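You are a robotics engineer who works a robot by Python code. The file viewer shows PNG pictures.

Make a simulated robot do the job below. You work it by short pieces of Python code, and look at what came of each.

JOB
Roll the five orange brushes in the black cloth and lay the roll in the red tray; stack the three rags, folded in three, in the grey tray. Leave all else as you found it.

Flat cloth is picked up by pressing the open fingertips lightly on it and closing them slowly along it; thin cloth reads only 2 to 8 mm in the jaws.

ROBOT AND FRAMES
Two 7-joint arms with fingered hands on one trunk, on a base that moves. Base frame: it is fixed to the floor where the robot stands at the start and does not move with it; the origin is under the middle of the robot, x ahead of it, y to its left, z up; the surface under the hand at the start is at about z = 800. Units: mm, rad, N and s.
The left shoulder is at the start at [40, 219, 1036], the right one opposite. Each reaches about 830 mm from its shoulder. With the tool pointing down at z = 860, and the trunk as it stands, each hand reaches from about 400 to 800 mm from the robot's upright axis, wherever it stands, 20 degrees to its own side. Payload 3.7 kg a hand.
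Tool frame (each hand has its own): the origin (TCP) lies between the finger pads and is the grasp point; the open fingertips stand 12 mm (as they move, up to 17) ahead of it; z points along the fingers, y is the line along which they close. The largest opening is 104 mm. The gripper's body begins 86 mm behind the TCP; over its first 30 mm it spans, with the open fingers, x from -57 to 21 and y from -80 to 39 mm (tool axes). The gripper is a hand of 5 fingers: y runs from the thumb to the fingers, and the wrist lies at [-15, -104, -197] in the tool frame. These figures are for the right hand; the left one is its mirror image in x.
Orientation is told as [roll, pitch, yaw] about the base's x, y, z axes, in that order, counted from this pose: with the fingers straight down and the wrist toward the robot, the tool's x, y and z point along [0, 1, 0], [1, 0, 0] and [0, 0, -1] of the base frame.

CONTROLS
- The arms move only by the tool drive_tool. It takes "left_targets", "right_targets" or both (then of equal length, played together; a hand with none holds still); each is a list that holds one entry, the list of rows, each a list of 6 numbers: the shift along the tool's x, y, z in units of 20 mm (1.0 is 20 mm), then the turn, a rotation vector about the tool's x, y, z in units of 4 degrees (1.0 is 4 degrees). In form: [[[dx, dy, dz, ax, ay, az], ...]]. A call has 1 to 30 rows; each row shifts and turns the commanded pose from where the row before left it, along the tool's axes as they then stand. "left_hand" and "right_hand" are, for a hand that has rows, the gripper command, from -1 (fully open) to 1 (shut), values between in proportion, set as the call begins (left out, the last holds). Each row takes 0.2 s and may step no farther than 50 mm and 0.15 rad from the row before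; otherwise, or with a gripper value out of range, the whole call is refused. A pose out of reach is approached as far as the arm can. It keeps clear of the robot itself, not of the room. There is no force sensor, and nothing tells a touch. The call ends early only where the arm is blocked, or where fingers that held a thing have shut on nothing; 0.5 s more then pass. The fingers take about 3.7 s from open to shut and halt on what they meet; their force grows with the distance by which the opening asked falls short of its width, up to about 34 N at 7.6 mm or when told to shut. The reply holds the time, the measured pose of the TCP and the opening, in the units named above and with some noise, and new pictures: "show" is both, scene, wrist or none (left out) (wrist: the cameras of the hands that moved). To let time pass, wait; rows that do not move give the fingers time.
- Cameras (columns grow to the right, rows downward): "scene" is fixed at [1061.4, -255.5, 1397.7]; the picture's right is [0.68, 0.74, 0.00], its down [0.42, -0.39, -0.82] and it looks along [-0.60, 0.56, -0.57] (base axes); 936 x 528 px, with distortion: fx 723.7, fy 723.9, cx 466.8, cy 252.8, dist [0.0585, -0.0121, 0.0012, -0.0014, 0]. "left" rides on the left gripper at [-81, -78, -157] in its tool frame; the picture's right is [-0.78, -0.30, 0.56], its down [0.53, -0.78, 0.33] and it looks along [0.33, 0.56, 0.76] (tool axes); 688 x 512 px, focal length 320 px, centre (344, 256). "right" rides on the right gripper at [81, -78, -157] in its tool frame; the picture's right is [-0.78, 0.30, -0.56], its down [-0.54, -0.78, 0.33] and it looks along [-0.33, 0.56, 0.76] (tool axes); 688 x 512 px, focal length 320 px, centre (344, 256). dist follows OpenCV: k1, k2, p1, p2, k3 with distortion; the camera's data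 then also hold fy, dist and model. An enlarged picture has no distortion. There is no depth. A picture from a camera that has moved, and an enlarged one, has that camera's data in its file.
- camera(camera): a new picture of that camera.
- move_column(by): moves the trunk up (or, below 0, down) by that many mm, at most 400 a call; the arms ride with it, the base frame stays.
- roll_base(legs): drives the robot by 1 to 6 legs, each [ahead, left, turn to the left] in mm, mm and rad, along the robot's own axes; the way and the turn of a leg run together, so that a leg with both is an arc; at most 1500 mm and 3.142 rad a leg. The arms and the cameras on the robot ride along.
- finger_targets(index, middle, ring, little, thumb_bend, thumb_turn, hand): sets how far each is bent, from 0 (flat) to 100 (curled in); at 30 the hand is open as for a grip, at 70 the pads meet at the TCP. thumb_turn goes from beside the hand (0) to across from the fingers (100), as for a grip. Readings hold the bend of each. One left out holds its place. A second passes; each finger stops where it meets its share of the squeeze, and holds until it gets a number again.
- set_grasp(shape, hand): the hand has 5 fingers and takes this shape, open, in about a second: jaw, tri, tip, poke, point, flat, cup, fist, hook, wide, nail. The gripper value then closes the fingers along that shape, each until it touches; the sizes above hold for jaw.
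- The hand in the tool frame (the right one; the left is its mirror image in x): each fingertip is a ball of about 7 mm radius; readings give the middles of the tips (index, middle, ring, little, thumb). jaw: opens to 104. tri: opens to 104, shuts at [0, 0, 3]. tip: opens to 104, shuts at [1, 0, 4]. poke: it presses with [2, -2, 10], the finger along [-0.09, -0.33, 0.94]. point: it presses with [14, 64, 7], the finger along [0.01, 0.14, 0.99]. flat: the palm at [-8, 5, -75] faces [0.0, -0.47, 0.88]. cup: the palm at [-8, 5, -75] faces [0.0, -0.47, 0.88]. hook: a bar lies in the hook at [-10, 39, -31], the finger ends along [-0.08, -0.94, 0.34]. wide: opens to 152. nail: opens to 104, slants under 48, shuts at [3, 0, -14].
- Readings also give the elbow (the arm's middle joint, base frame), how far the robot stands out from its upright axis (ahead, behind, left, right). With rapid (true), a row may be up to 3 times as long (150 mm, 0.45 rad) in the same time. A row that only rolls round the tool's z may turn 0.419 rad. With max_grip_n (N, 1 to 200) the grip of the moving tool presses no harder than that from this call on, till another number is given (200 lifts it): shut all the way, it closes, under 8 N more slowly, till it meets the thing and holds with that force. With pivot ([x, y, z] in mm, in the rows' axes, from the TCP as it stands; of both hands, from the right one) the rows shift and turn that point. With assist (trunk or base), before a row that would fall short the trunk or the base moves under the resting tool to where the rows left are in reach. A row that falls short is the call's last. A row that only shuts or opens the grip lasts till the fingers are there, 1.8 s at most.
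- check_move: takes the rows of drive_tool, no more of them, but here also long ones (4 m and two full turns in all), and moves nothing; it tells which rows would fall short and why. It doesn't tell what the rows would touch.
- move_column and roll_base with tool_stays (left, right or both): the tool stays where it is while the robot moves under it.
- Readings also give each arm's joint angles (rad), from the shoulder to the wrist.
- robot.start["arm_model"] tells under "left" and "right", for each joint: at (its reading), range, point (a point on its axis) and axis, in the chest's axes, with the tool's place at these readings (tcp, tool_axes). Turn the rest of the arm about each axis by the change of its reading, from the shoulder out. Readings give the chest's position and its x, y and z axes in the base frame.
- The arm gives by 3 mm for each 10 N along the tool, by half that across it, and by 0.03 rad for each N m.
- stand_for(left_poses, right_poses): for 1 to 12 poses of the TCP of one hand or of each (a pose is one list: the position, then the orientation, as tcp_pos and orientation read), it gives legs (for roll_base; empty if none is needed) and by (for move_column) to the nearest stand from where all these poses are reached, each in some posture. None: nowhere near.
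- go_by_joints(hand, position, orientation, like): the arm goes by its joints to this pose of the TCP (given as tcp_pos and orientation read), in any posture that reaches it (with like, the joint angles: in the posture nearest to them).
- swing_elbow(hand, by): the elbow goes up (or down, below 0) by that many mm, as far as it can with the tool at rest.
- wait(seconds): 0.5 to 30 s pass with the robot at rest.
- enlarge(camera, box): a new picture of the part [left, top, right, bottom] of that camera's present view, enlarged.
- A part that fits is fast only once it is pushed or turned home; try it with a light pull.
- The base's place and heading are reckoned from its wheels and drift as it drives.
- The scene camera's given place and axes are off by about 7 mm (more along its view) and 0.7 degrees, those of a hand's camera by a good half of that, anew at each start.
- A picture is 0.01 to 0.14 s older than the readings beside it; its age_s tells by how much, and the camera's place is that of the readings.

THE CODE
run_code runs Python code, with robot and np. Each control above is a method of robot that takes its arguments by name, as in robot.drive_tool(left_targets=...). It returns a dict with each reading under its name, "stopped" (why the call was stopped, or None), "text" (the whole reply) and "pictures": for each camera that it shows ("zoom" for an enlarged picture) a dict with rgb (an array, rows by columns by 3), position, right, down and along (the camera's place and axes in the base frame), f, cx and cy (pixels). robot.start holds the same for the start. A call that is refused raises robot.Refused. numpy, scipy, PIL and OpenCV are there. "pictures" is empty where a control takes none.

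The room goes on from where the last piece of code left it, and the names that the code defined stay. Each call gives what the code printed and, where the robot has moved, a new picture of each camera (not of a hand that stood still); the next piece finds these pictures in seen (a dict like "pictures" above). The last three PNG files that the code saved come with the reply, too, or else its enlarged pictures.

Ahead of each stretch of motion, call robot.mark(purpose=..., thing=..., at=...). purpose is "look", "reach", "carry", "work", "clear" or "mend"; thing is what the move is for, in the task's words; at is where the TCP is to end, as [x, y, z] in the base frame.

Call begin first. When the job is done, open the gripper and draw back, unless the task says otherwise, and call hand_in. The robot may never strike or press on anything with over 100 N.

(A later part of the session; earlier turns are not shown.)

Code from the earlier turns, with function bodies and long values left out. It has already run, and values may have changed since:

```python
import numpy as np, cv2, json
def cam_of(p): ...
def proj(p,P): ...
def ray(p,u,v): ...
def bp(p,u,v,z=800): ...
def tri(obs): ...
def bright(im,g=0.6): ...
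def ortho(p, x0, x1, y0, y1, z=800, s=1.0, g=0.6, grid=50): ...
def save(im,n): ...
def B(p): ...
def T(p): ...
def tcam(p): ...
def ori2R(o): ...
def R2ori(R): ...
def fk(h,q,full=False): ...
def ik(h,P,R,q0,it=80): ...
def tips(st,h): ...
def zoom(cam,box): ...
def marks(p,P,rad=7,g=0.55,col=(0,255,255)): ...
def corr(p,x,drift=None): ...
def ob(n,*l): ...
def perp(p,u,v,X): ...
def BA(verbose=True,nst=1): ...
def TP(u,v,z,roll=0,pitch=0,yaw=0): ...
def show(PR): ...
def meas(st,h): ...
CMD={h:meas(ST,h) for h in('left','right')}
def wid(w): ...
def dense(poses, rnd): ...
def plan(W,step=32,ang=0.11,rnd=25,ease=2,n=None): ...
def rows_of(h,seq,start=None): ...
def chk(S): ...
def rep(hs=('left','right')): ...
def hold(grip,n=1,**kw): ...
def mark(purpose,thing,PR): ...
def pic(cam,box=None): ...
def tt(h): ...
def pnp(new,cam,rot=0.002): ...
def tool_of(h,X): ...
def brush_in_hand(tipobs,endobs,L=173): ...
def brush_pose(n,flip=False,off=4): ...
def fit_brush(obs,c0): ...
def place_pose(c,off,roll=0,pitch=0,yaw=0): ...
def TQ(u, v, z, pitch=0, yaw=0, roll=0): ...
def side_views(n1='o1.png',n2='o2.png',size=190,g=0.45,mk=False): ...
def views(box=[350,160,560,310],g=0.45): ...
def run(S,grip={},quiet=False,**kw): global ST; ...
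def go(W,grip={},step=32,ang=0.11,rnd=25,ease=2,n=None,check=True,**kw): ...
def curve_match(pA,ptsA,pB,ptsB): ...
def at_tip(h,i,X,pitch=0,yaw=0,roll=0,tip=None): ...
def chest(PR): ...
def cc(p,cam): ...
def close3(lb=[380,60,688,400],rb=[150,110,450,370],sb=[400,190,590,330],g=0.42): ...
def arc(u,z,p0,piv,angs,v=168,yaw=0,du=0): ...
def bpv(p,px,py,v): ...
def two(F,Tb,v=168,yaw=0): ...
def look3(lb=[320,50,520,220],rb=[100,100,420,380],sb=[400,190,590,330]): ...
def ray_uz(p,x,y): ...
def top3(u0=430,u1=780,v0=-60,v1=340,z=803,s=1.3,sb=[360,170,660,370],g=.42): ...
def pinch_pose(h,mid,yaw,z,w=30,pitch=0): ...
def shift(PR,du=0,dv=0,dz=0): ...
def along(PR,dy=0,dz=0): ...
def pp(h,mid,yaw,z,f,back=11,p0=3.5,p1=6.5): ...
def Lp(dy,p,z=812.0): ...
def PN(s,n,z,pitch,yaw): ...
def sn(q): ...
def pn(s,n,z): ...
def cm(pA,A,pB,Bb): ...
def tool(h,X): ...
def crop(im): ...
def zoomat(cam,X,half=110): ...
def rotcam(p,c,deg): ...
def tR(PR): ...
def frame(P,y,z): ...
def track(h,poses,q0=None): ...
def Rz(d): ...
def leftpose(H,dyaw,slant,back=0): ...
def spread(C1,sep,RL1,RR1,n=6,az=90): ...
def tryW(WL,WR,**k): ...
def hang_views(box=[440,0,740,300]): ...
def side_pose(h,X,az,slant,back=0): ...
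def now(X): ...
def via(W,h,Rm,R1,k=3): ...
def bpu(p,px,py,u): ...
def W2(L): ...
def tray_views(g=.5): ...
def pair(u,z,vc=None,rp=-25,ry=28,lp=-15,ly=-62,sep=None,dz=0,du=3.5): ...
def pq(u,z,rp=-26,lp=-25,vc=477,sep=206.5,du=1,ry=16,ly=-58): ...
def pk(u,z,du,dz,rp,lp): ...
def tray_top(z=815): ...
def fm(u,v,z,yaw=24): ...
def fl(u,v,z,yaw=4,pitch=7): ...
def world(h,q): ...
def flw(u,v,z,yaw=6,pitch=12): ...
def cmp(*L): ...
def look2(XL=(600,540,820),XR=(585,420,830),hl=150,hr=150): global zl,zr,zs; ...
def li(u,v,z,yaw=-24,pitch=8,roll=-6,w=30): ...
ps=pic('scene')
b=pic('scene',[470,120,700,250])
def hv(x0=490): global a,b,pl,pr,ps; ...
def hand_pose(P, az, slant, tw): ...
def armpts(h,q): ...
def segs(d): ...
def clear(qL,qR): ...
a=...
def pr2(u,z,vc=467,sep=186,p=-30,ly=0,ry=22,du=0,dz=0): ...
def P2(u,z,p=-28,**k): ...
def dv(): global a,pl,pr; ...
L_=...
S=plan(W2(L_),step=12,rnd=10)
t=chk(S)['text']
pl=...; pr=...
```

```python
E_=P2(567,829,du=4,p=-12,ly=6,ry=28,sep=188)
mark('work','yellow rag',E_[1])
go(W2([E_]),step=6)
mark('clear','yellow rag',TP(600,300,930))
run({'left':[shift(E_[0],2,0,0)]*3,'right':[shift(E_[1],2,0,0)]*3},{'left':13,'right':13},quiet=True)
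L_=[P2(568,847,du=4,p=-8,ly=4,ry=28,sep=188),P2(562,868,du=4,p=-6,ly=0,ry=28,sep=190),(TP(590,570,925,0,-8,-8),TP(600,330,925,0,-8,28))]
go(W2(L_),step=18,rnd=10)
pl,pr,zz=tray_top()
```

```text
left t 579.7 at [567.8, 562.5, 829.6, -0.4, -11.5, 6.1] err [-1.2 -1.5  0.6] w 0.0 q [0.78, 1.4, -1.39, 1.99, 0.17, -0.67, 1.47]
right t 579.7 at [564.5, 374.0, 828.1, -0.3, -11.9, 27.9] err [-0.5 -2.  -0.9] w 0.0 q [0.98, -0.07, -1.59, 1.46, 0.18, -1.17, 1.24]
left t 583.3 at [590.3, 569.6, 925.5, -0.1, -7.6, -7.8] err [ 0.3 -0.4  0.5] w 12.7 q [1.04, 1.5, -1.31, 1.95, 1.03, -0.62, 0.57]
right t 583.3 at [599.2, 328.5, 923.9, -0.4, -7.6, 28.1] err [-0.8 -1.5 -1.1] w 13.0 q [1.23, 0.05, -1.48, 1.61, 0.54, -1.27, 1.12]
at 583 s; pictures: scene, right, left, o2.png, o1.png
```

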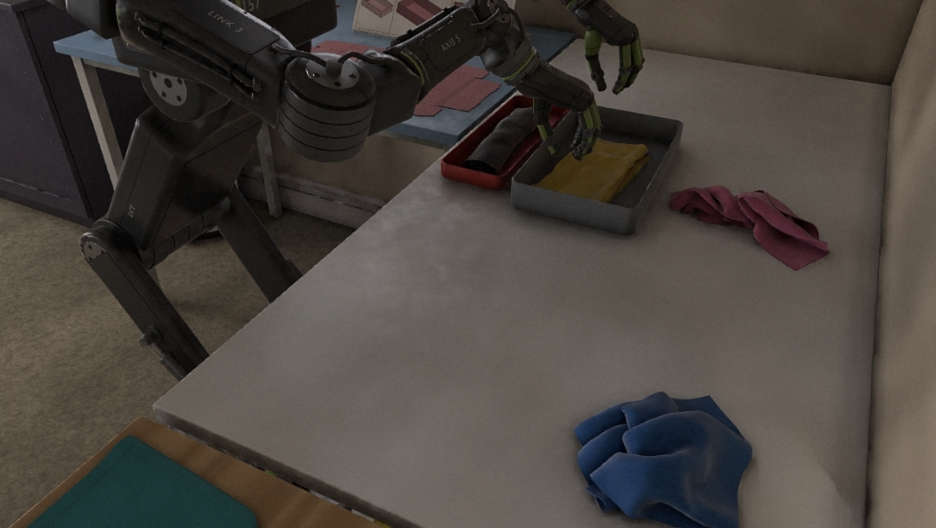

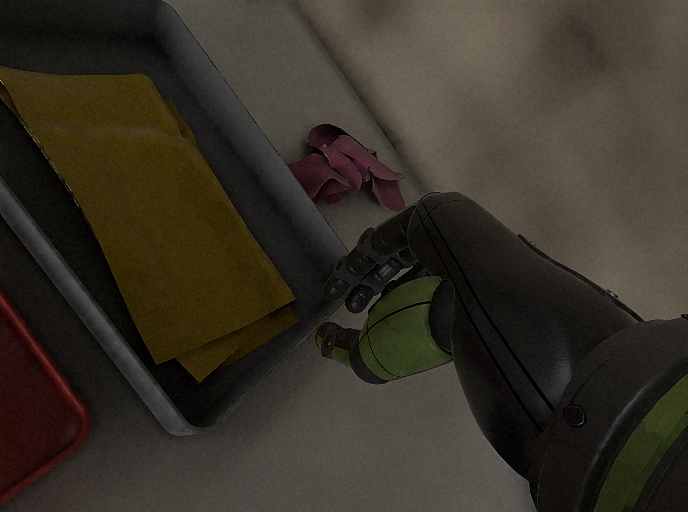

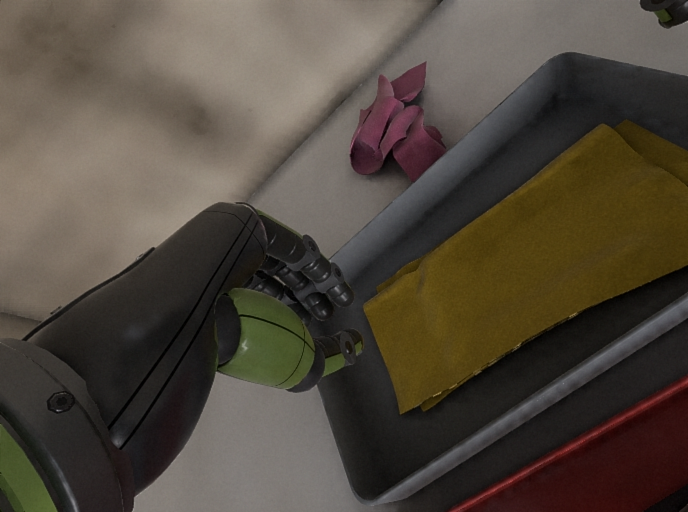

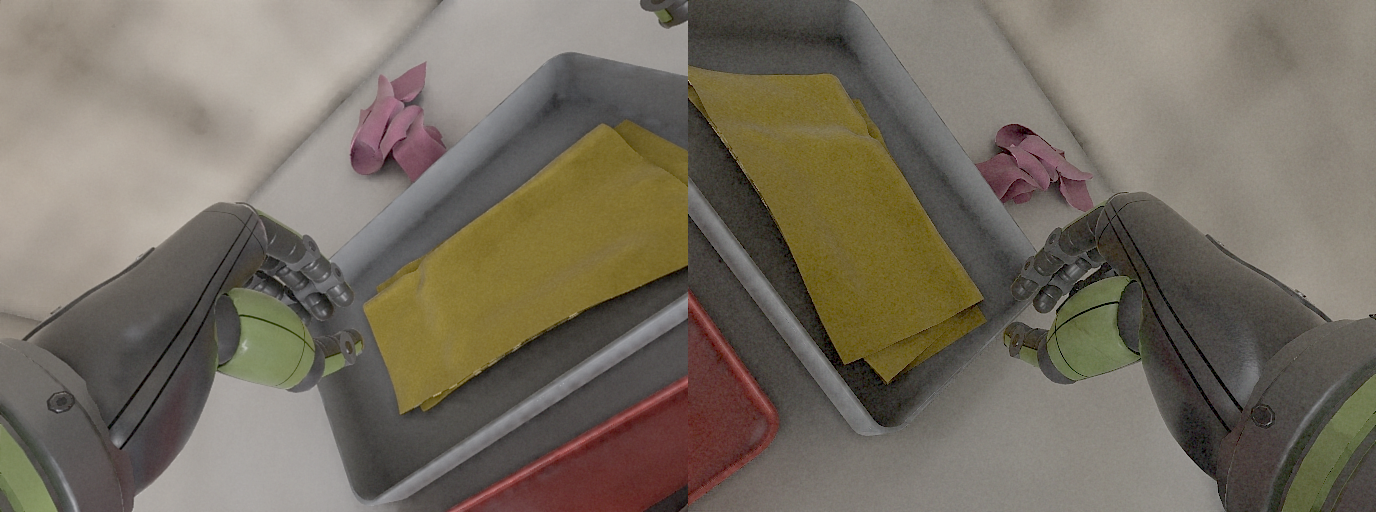

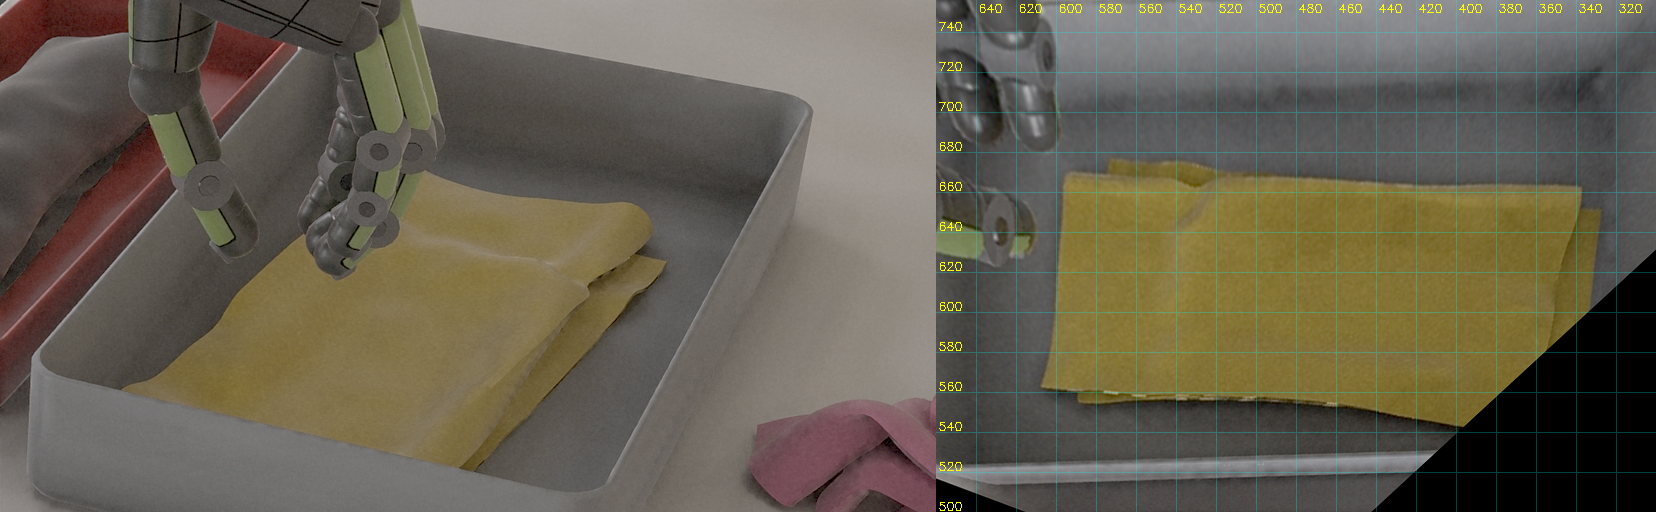

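```python
zb=pic('scene',[555,380,775,504]);zb2=pic('scene',[560,420,752,528]);zp=pic('scene',[660,175,840,277])
save(np.vstack([bright(zb['rgb'],.5),bright(zb2['rgb'],.5)]),'o1.png')
zpl=pic('left',[330,55,500,182]);zpr=pic('right',[280,112,420,216])
save(bright(zp['rgb'],.5),'o0.png');save(np.hstack([bright(zpl['rgb'],.45),bright(zpr['rgb'],.42)]),'o2.png')
```

```text
at 583 s; pictures: o1.png, o0.png, o2.png
```

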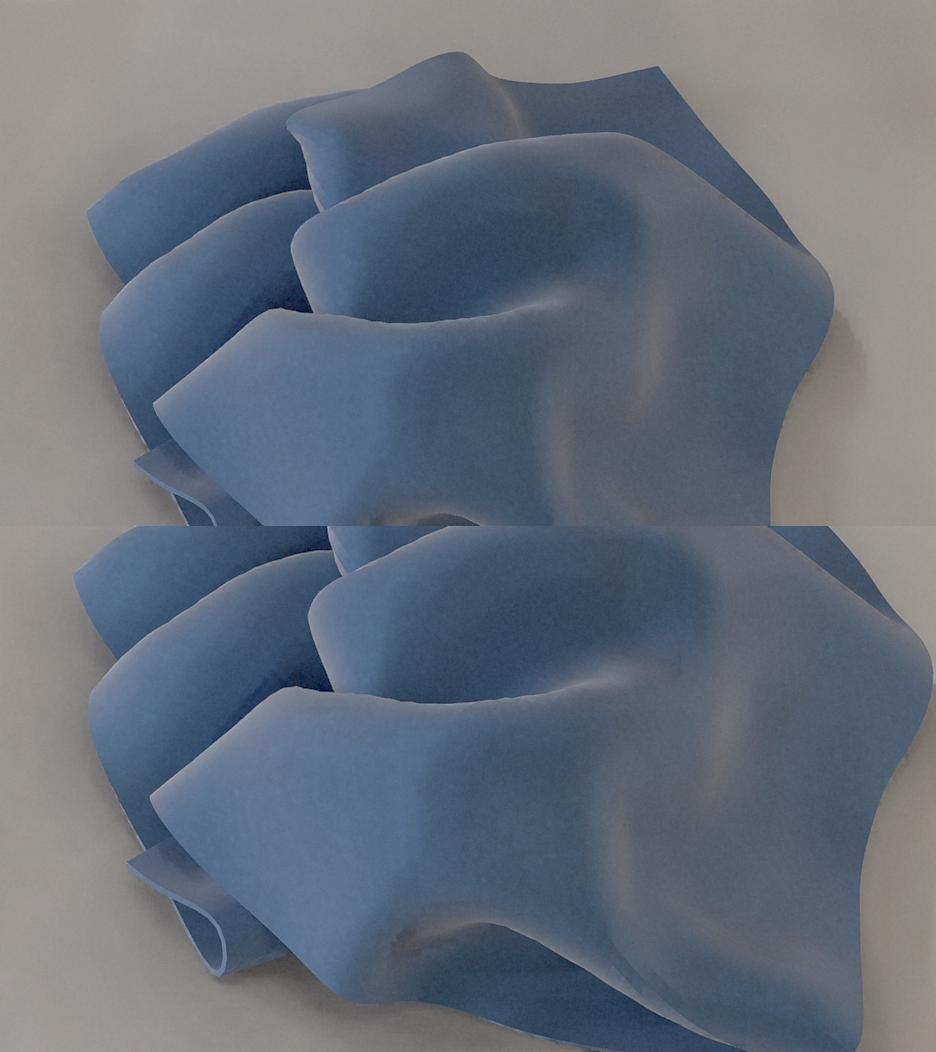

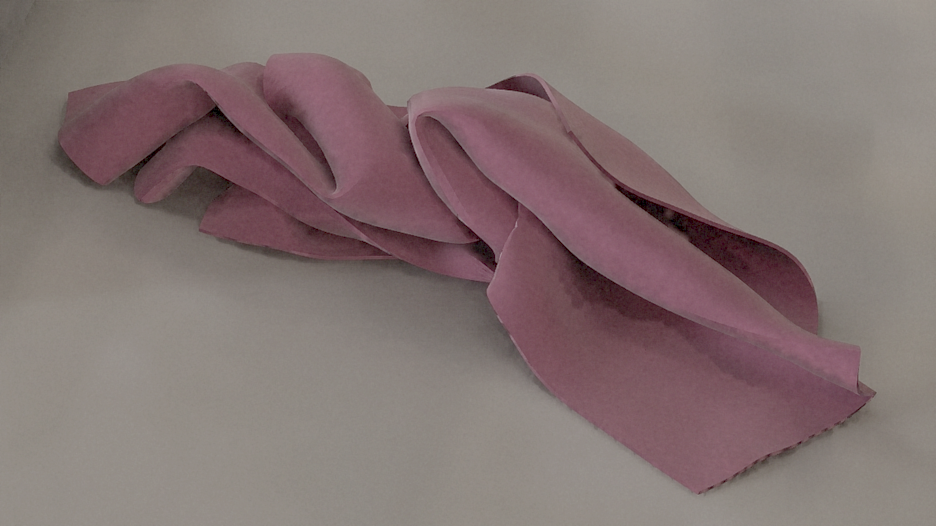

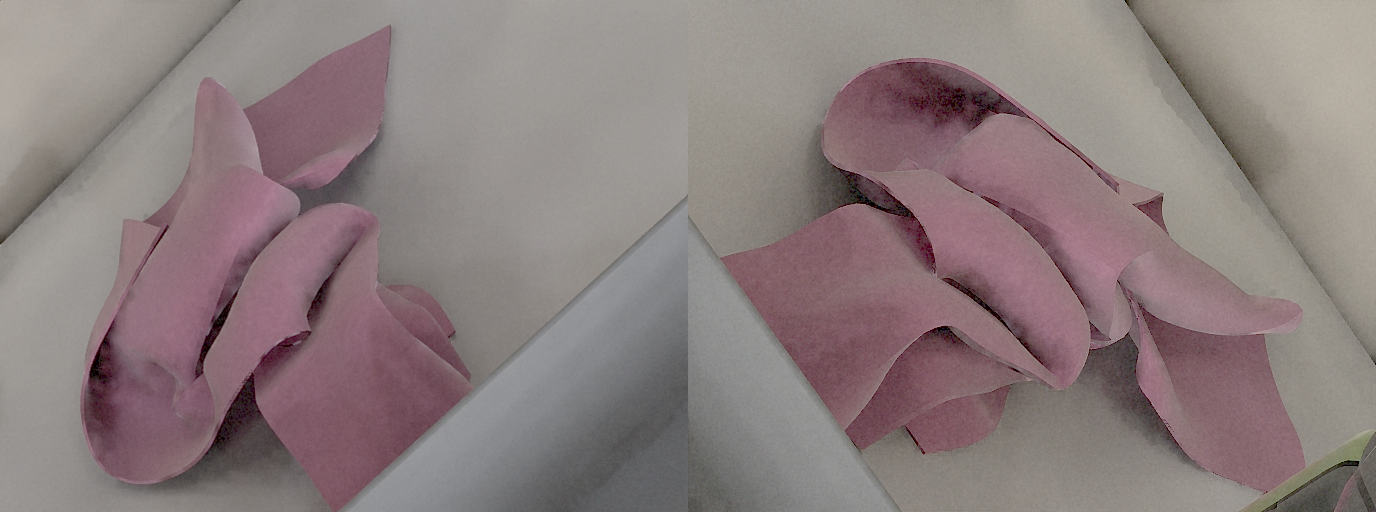

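```python
for nm,q_,z in [('flat corner',(658,67),803),('arch',(460,52),822),('edge',(290,122),825),('raised',(135,462),820),('near',(88,212),805),('top',(560,135),840)]: print(nm,bp(zb,*q_,z).round(0))
for P in [TP(800,-120,830,0,-10,0),TP(820,20,820,0,-10,0),TP(820,20,820,0,0,0),TP(860,25,815,0,-15,0),TP(870,30,812,0,0,0)]:
    S=plan({'right':[TP(700,100,930,0,-12,10),P]});print(show(P),chk(S)['text'].split('\n')[0][:150])
```

```text
flat corner [891.  40. 803.]
arch [845.   1. 822.]
edge [814. -46. 825.]
raised [ 813. -157.  820.]
near [775. -80. 805.]
top [876. -35. 840.]
[800.0, -120.0, 830.0, -0.0, -10.0, 0.0] every row is in reach
[820.0, 20.0, 820.0, -0.0, -10.0, 0.0] every row is in reach
[820.0, 20.0, 820.0, 0.0, 0.0, 0.0] every row is in reach
[860.0, 25.0, 815.0, 0.0, -15.0, 0.0] every row is in reach
[870.0, 30.0, 812.0, 0.0, 0.0, 0.0] right hand would fall short: row 16, 17 (row 16: the arm is stretched; short by 14.0 mm and 0.017 rad; the last pose is in reach with the trunk moved
at 583 s; pictures: scene
```

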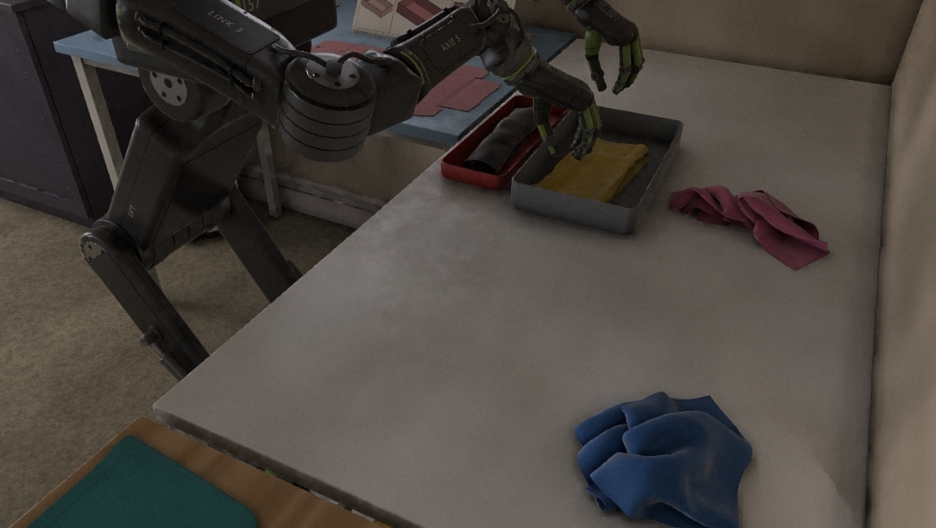

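```python
P=TP(785,-115,915,0,-10,0)
mark('reach','blue rag',P)
go({'right':[TP(690,130,950,0,-12,14),P]},{'right':36},step=40,rnd=60)
pr=pic('right');zr=zoomat('right',np.array([835,-70,820.]),130)
save(bright(zr['rgb'],.42),'o1.png');save(ortho(pr,740,960,-240,80,z=818,s=3,g=.45,grid=20),'o2.png')
```

```text
right t 587.2 at [784.8, -116.2, 916.3, -0.4, -10.1, 0.1] err [-0.2 -1.2  1.3] w 35.3 q [1.23, 0.79, -1.34, 1.32, 0.82, -0.81, 0.74]
at 587 s; pictures: scene, right, o1.png, o2.png
```

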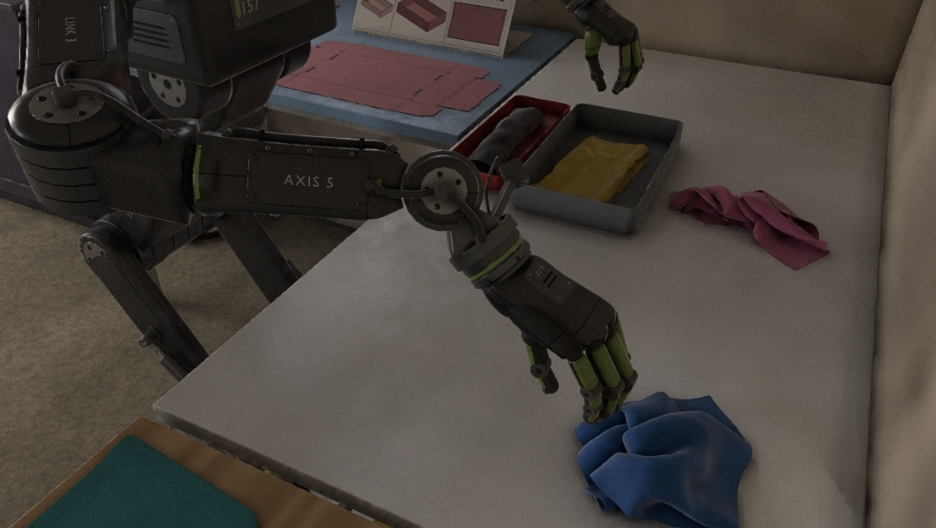

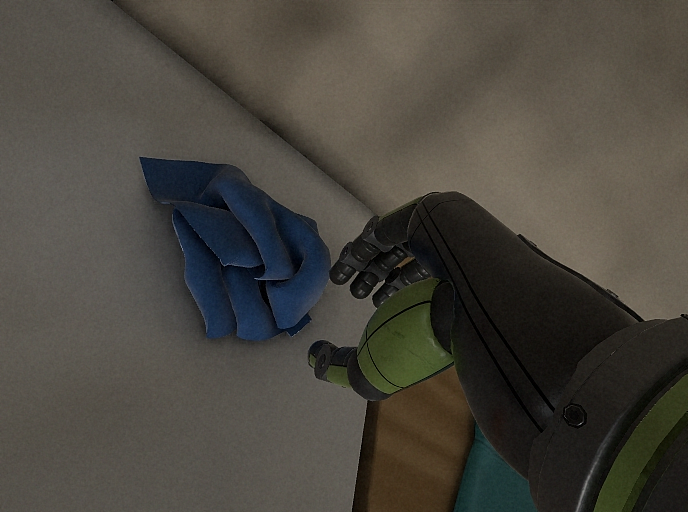

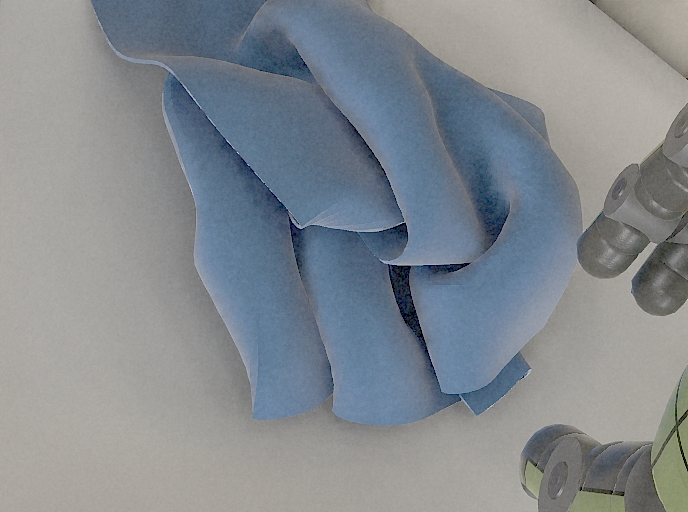

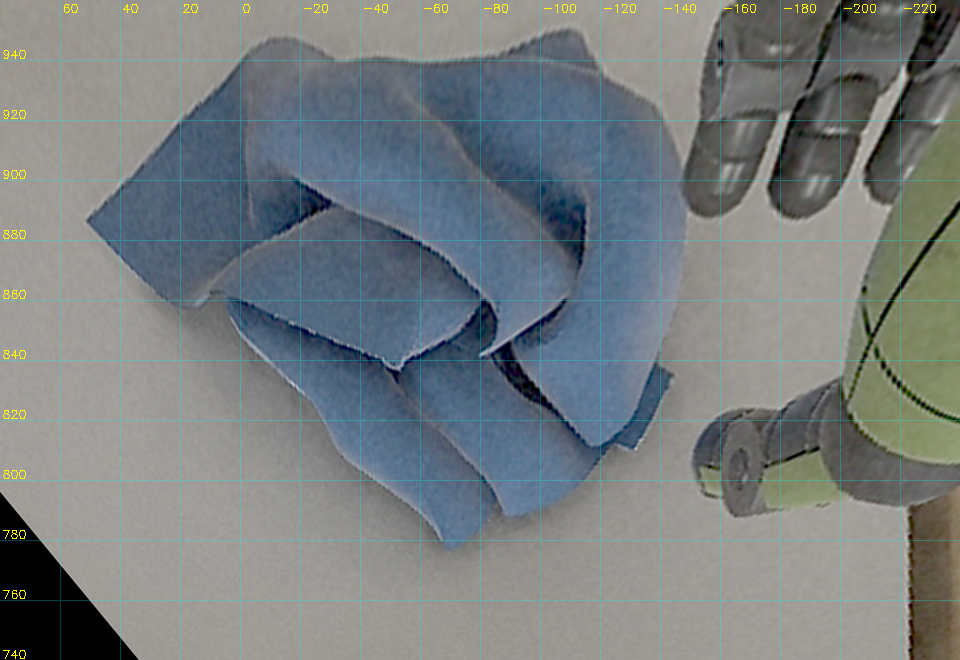

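```python
E=curve_match(zr,[(120,57),(165,66),(200,108),(235,148),(270,190),(298,226)],zb,[(658,67),(590,80),(540,83),(495,77),(462,52),(430,62),(375,90),(320,108),(288,122),(300,140)])
print(tri([(pr,139,157),(zb,658,67)]))
print('lower layer',curve_match(zr,[(195,205),(196,265),(252,418)],zb,[(360,90),(280,103),(200,140),(120,183),(88,212)]))
```

```text
[868.   21.5 803.1] [0.1, 0.1]
[866.    8.  814.2] [0.1, 0.1]
[845.9 -10.1 831.9] [0.0, 0.0]
[837.8 -24.7 835.1] [0.1, 0.1]
[830.4 -39.2 837.2] [0.1, 0.1]
[822.7 -51.1 839.7] [0.1, 0.1]
(array([893.78761317,  51.55879244, 800.61271741]), [7.1, 7.1])
[823.5 -24.7 820.7] [0.1, 0.1]
[808.4 -34.4 818.2] [0.1, 0.1]
[780.  -70.2 809.7] [0.2, 0.2]
lower layer [[823.51276661 -24.7036786  820.66592898]
 [808.38382577 -34.43432233 818.15568312]
 [779.99002072 -70.22848565 809.70875259]]
at 587 s; pictures: none, as the robot has not moved
```

```python
zs=pic('scene',[510,330,690,432]);TT=tt('right')
save(marks(zs,TT),'o1.png');save(marks(pic('right',[280,220,440,400]),TT),'o2.png')
print(bp(pr,139,157,803),bp(zb,658,67,803),pr['position'])
```

```text
[899.10541464  56.65575449 803.        ] [890.586785    39.70171484 803.        ] [ 678.90357931  -37.11764926 1057.47116344]
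at 587 s; pictures: o1.png, o2.png
```

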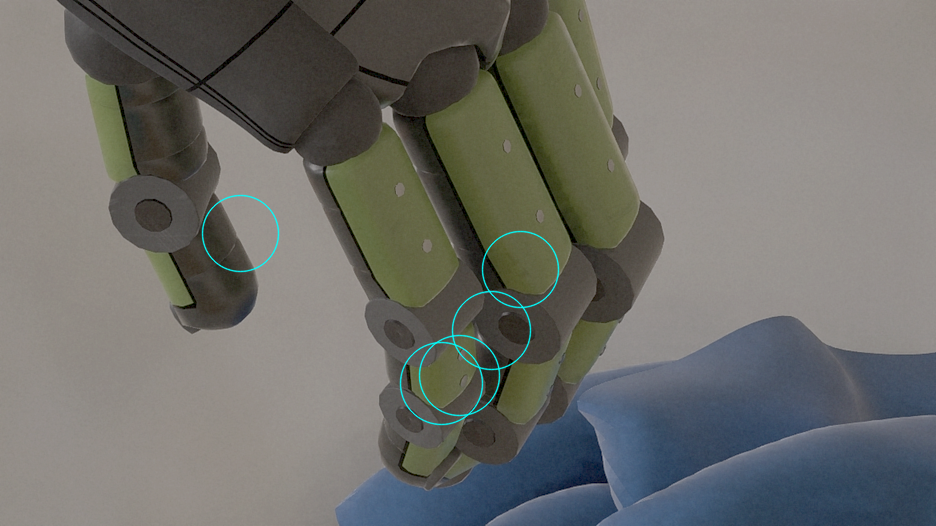

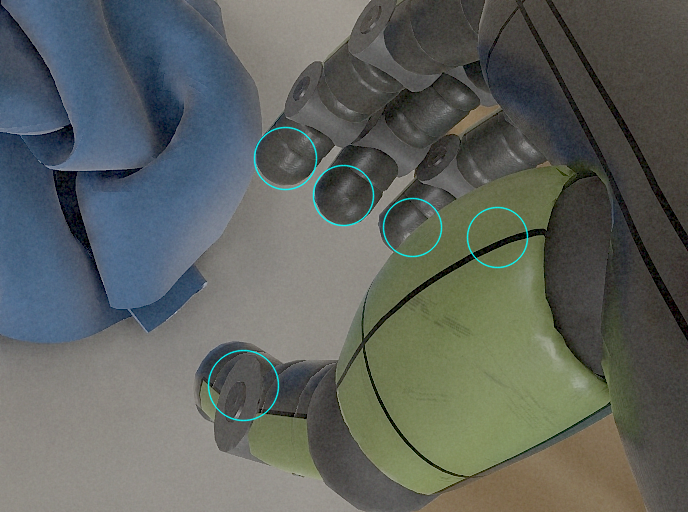

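```python
def fixcam(p,X,uv):
    o,d=ray(p,*uv);X=np.array(X);e=(X-o)-d*((X-o)@d);return e
eS=fixcam(zs,TT[4],(218,290));print(eS)
def sh(p,e): q=dict(p);q['position']=p['position']+e;return q
zbc=sh(zb,eS)
print(tri([(pr,139,157),(zbc,658,67)]))
E=curve_match(zr,[(120,57),(165,66),(200,108),(235,148),(270,190),(298,226)],zbc,[(658,67),(590,80),(540,83),(495,77),(462,52),(430,62),(375,90),(320,108),(288,122),(300,140)])
print('lower layer');curve_match(zr,[(195,205),(196,265),(252,418)],zbc,[(360,90),(280,103),(200,140),(120,183),(88,212)])
save(marks(sh(zs,eS),TT),'o1.png')
```

```text
[0.45904603 8.01222842 7.63518385]
(array([891.98338271,  52.75413082, 808.61342366]), [2.2, 2.2])
[857.5  18.2 817.1] [0.0, 0.0]
[854.6   5.2 828.9] [0.0, 0.0]
[839.8 -11.  840.3] [0.1, 0.1]
[832.9 -25.  842.3] [0.1, 0.1]
[824.6 -39.2 845.4] [0.0, 0.0]
[817.9 -50.6 847.3] [0.1, 0.1]
lower layer
[817.4 -25.2 830.9] [0.0, 0.0]
[803.8 -34.7 826.2] [0.2, 0.2]
[777.3 -69.5 815.7] [0.0, 0.0]
at 587 s; pictures: o1.png
```

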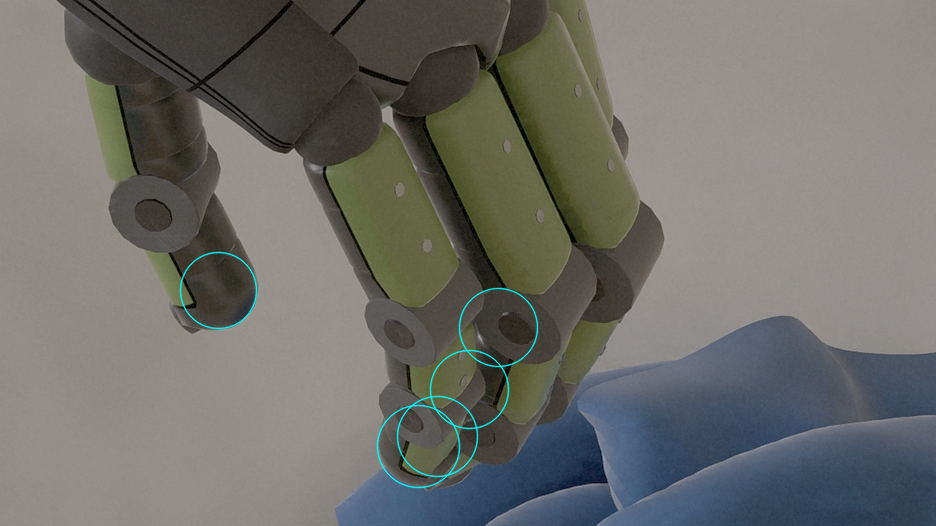

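```python
PA=TP(839,-26,840,0,0,-24)
W=[TP(825,-45,885,0,-4,-18),shift(PA,-2,0,22),PA]
S=plan({'right':W},step=20,rnd=12);t=chk(S)['text'];print(t[:100])
if t.startswith('every'):
    mark('reach','blue rag',PA)
    run(S,{'right':28})
    zr=pic('right',[240,220,440,370]);zs=pic('scene',[570,365,720,450])
    save(bright(zr['rgb'],.42),'o1.png');save(bright(zs['rgb'],.5),'o2.png')
```

```text
every row is in reach
right fingertips at the last pose, as now bent (base frame): [[823.0, 265.0, 8
right t 590.0 at [839.0, -28.3, 840.9, -0.2, -0.3, -23.9] err [ 0.  -2.3  0.9] w 27.9 q [1.24, 0.17, -1.31, 0.53, 0.7, -0.96, 0.98]
at 590 s; pictures: scene, right, o1.png, o2.png
```

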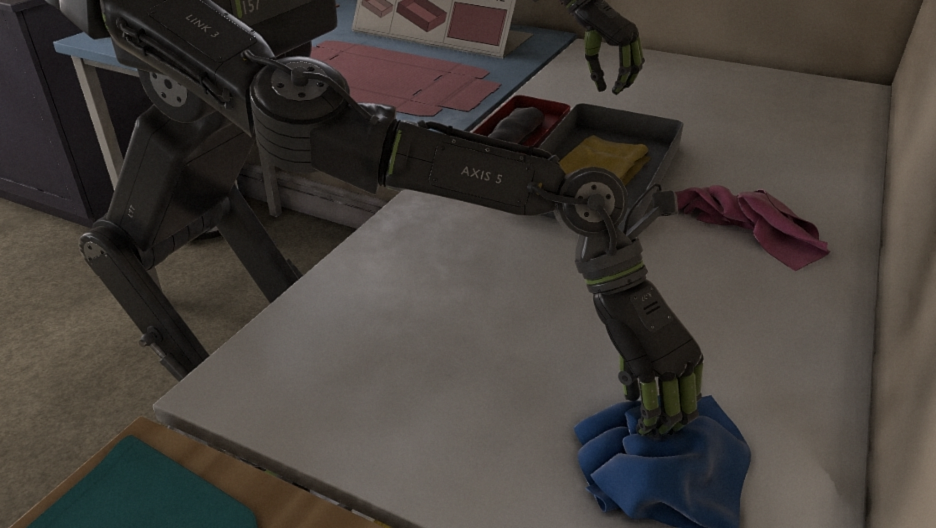

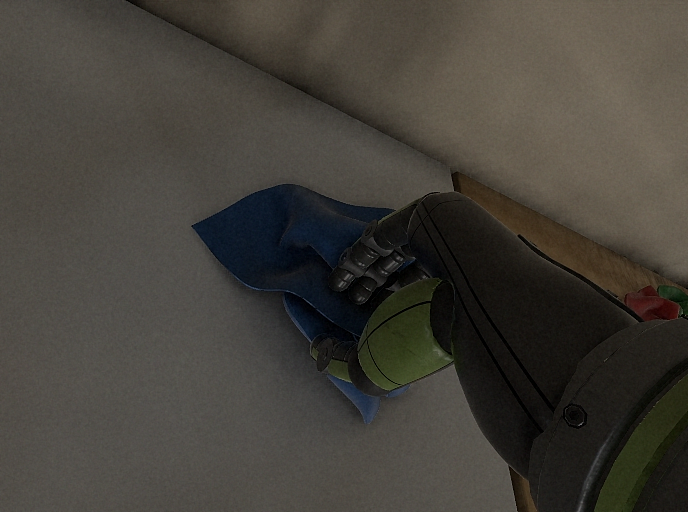

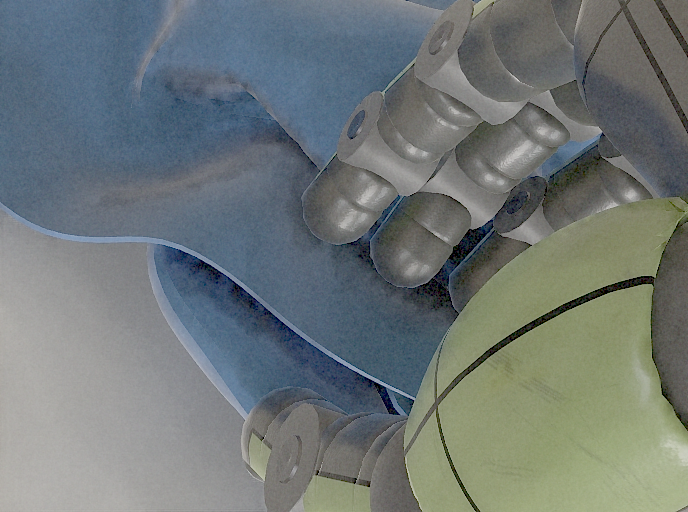

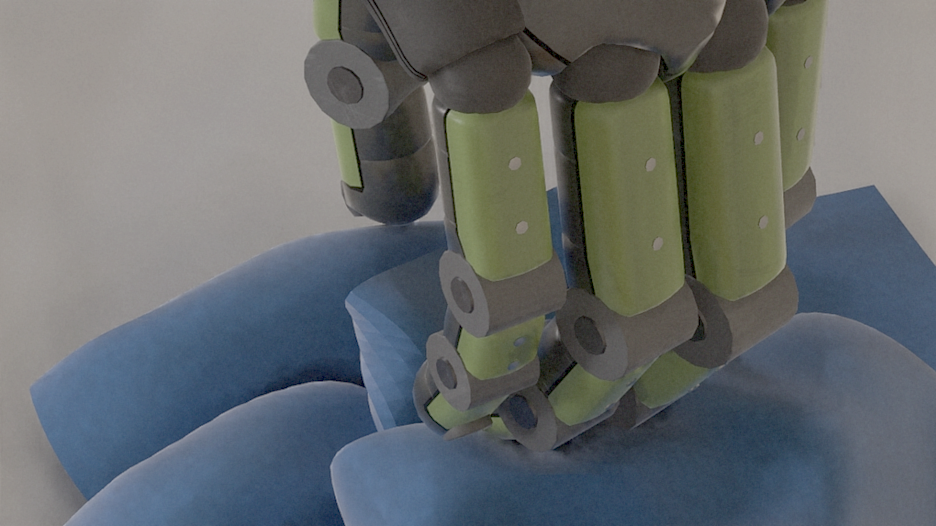

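```python
PA=TP(839,-25,838,0,0,-24)
mark('reach','blue rag',PA)
run({'right':[PA]*7},{'right':0},max_grip_n=20)
P=TP(826,-18,900,0,-10,-18)
mark('carry','blue rag',P)
go({'right':[P]},step=18)
zr=pic('right',[200,200,460,395]);zs=pic('scene',[540,330,780,465])
save(bright(zr['rgb'],.42),'o1.png');save(bright(zs['rgb'],.5),'o2.png')
```

```text
right t 591.8 at [839.3, -27.1, 839.4, -0.2, -0.2, -23.8] err [ 0.3 -2.1  1.4] w 0.0 q [1.24, 0.17, -1.31, 0.52, 0.7, -0.95, 0.97]
right t 593.7 at [824.9, -19.3, 901.5, -0.5, -10.2, -17.9] err [-1.1 -1.3  1.5] w 0.0 q [1.27, 0.41, -1.4, 1.07, 0.55, -1.07, 1.2]
at 594 s; pictures: scene, right, o1.png, o2.png
```

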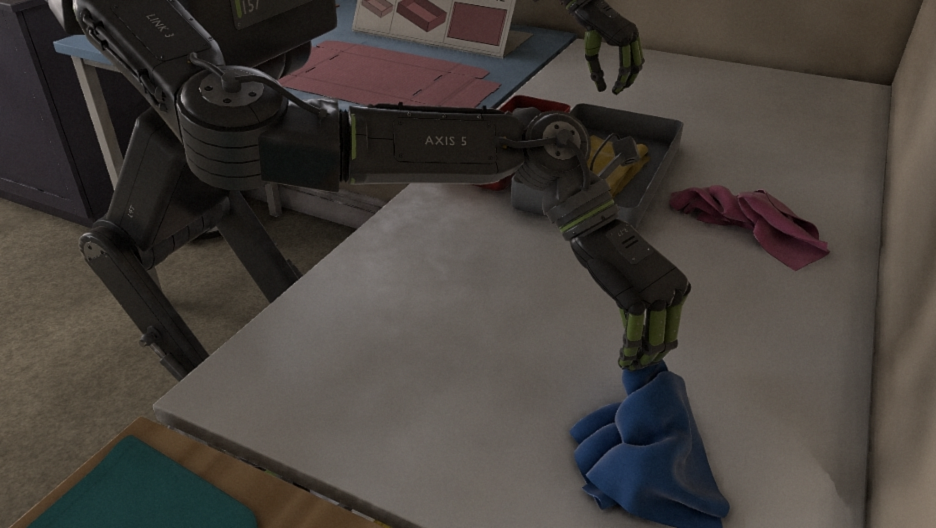

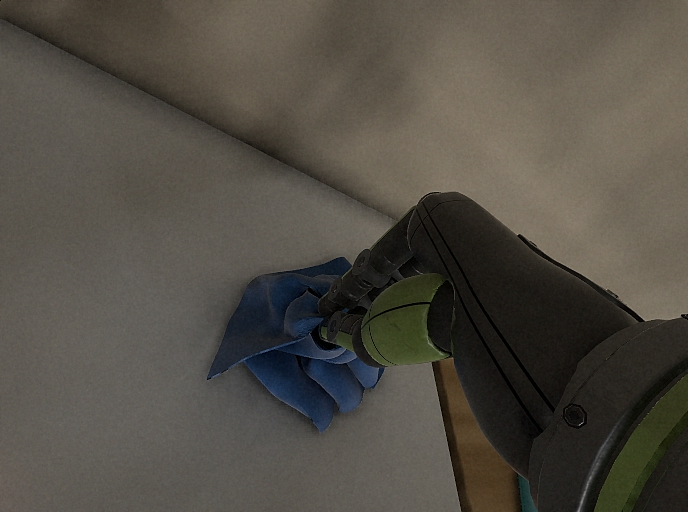

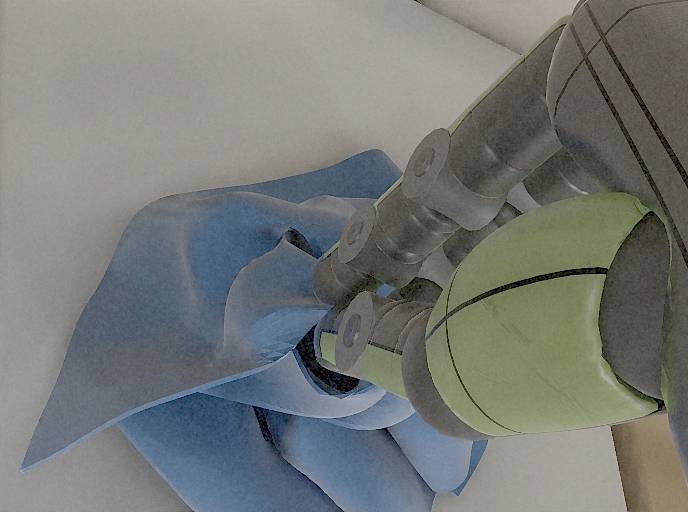

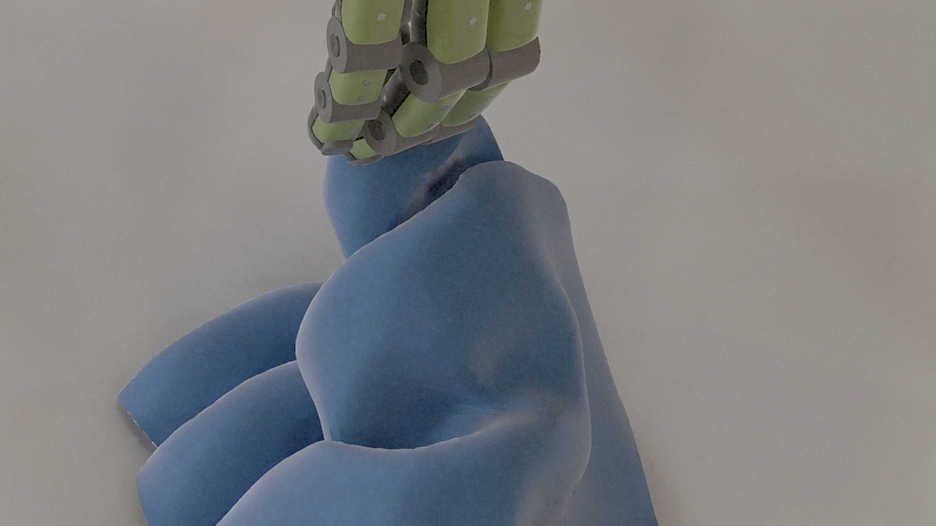

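```python
WR=[TP(800,-10,1020,0,-22,-10),TP(750,20,1170,0,-36,0),TP(715,60,1245,0,-42,8)]
LW=side_pose('left',(600,290,1040),-60,24)
WL=[TP(592,500,965,-18,-12,-8),TP(596,400,1010,-42,-8,8),LW]
S,t=tryW(WL,WR,step=36,rnd=50);print(t,len(S['left']),track('left',S['left']),track('right',S['right']))
if t.startswith('every'):
    mark('carry','blue rag',WR[-1])
    run(S,{'left':40});robot.wait(seconds=1.0)
def hv(x0=490,y0=0,w=260):
    global pl,pr,ps,a,b
    pl=pic('left');pr=pic('right');ps=pic('scene');h=w*528/936
    a=pic('scene',[x0,y0,x0+w,y0+h]);b=pic('scene',[x0,y0+h,x0+w,y0+2*h])
    save(np.vstack([bright(a['rgb'],.45),bright(b['rgb'],.45)]),'o1.png');save(np.hstack([bright(pl['rgb'],.45),bright(pr['rgb'],.42)]),'o2.png')
hv(440,20,310)
```

```text
every row is in reach 15 (array([ 0.7504271 ,  1.04521177, -1.02362732,  2.35885786,  0.12255031,
       -0.93076945,  2.44140418]), np.float64(0.00036205880709795255), np.float64(0.15441213780156593)) (array([ 1.6406035 ,  0.72737053, -1.2274831 ,  1.95093761,  0.54781038,
       -1.22746744,  1.1266964 ]), np.float64(0.0005096921967281612), np.float64(0.5623323895468968))
left t 597.9 at [601.4, 289.5, 1039.8, -65.9, 0.4, 30.3] err [ 1.4 -0.5 -0.2] w 38.8 q [0.78, 1.04, -1.04, 2.36, 0.13, -0.94, 2.45]
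right t 597.9 at [714.9, 60.7, 1245.6, -0.6, -42.0, 8.3] err [-0.1  0.7  0.6] w 0.0 q [1.64, 0.72, -1.22, 1.95, 0.55, -1.23, 1.12]
at 601 s; pictures: scene, right, left, o1.png, o2.png
```

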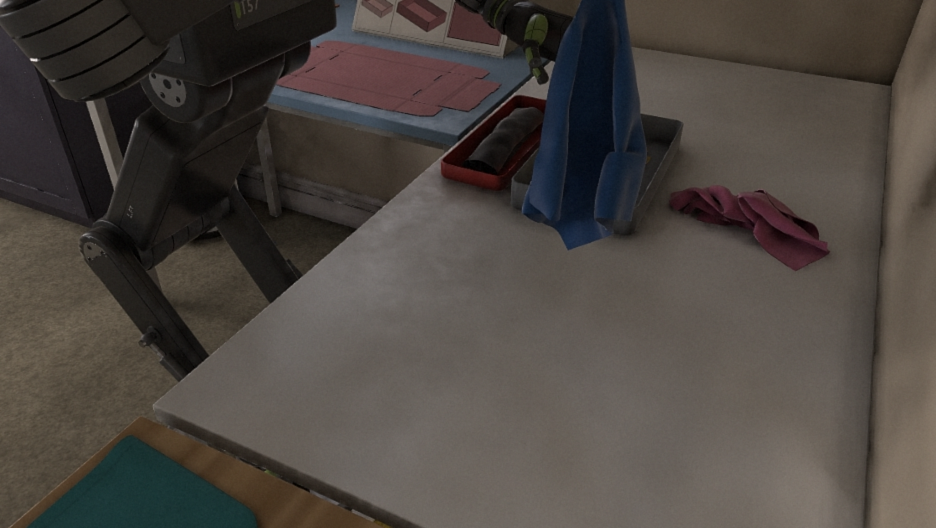

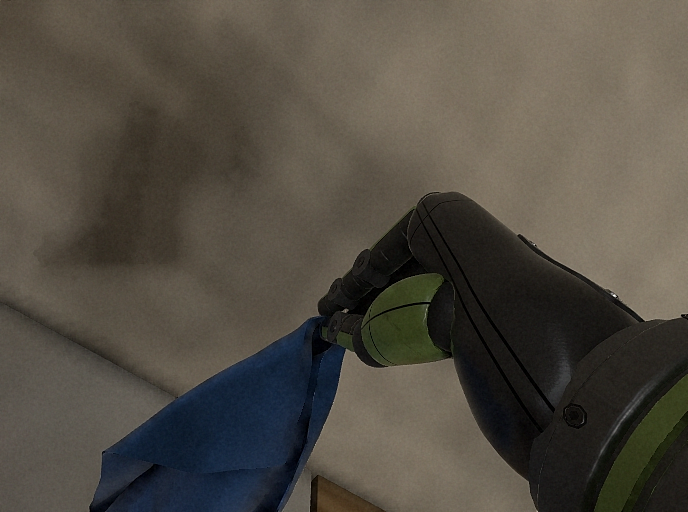

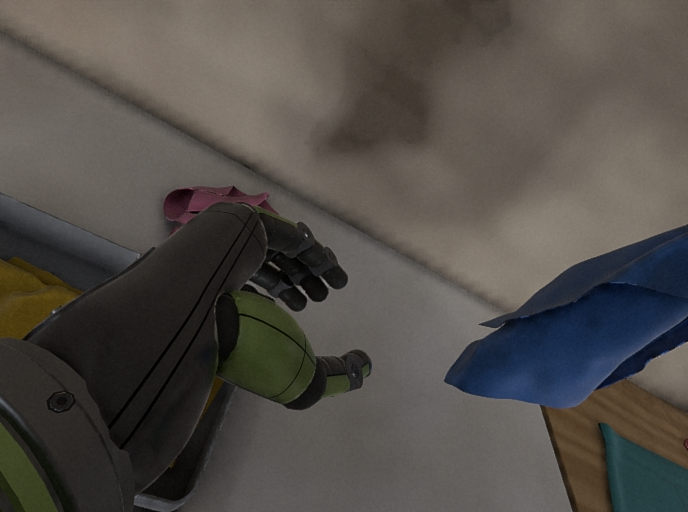

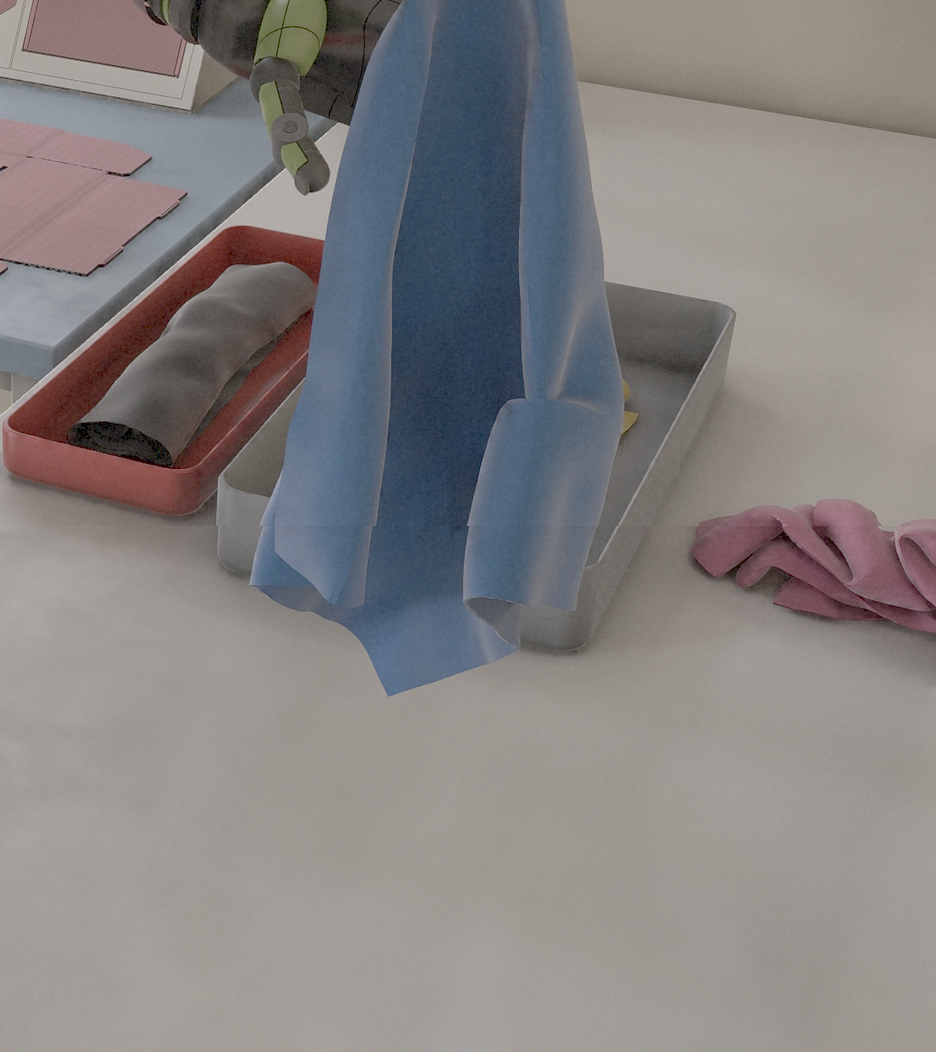

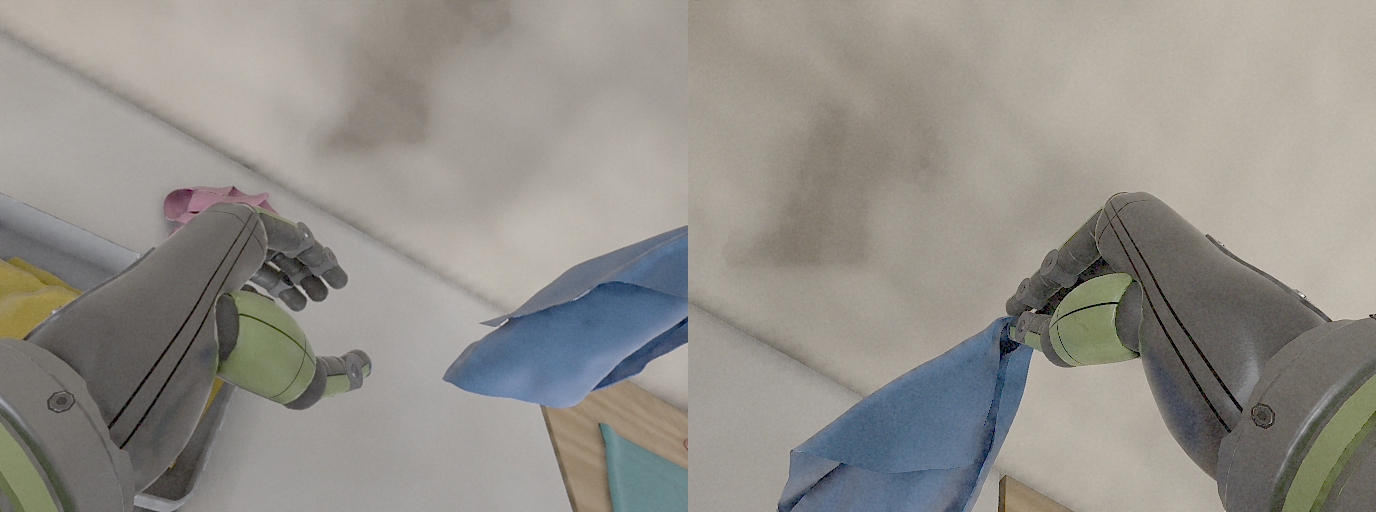

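```python
zl=pic('left',[430,210,688,410]);zr=pic('right',[80,300,365,512])
save(np.hstack([bright(zl['rgb'],.45),bright(zr['rgb'],.42)]),'o2.png')
Pp=T(CMD['right'][0])
for nm,o in [('bottom',[(b,388,170),(pl,444,379)]),('far',[(b,576,85),(pl,479,324)])]:
    X,e=tri(o);print(nm,X.round(0),e,np.linalg.norm(X-Pp).round(0))
for q_ in [(277,25),(252,58),(362,80)]:
    for v in (0,30,60): X=bpv(b,*q_,v);print(q_,X.round(0),np.linalg.norm(X-Pp).round(0),proj(pl,X).round(0))
a2=pic('scene',[505,170,655,255]);save(bright(a2['rgb'],.45),'o1.png')
```

```text
bottom [697.  90. 908.] [3.6, 3.6] 339.0
far [760.  82. 967.] [5.1, 5.1] 282.0
(277, 25) [ 677.    0. 1015.] 241.0 [[590. 394.]]
(277, 25) [666.  30. 996.] 255.0 [[555. 401.]]
(277, 25) [654.  60. 977.] 274.0 [[520. 408.]]
(252, 58) [669.   0. 999.] 257.0 [[579. 408.]]
(252, 58) [657.  30. 980.] 273.0 [[544. 415.]]
(252, 58) [645.  60. 960.] 293.0 [[509. 423.]]
(362, 80) [ 710.    0. 1002.] 250.0 [[566. 371.]]
(362, 80) [700.  30. 983.] 264.0 [[534. 375.]]
(362, 80) [690.  60. 963.] 283.0 [[501. 380.]]
at 601 s; pictures: o2.png, o1.png
```

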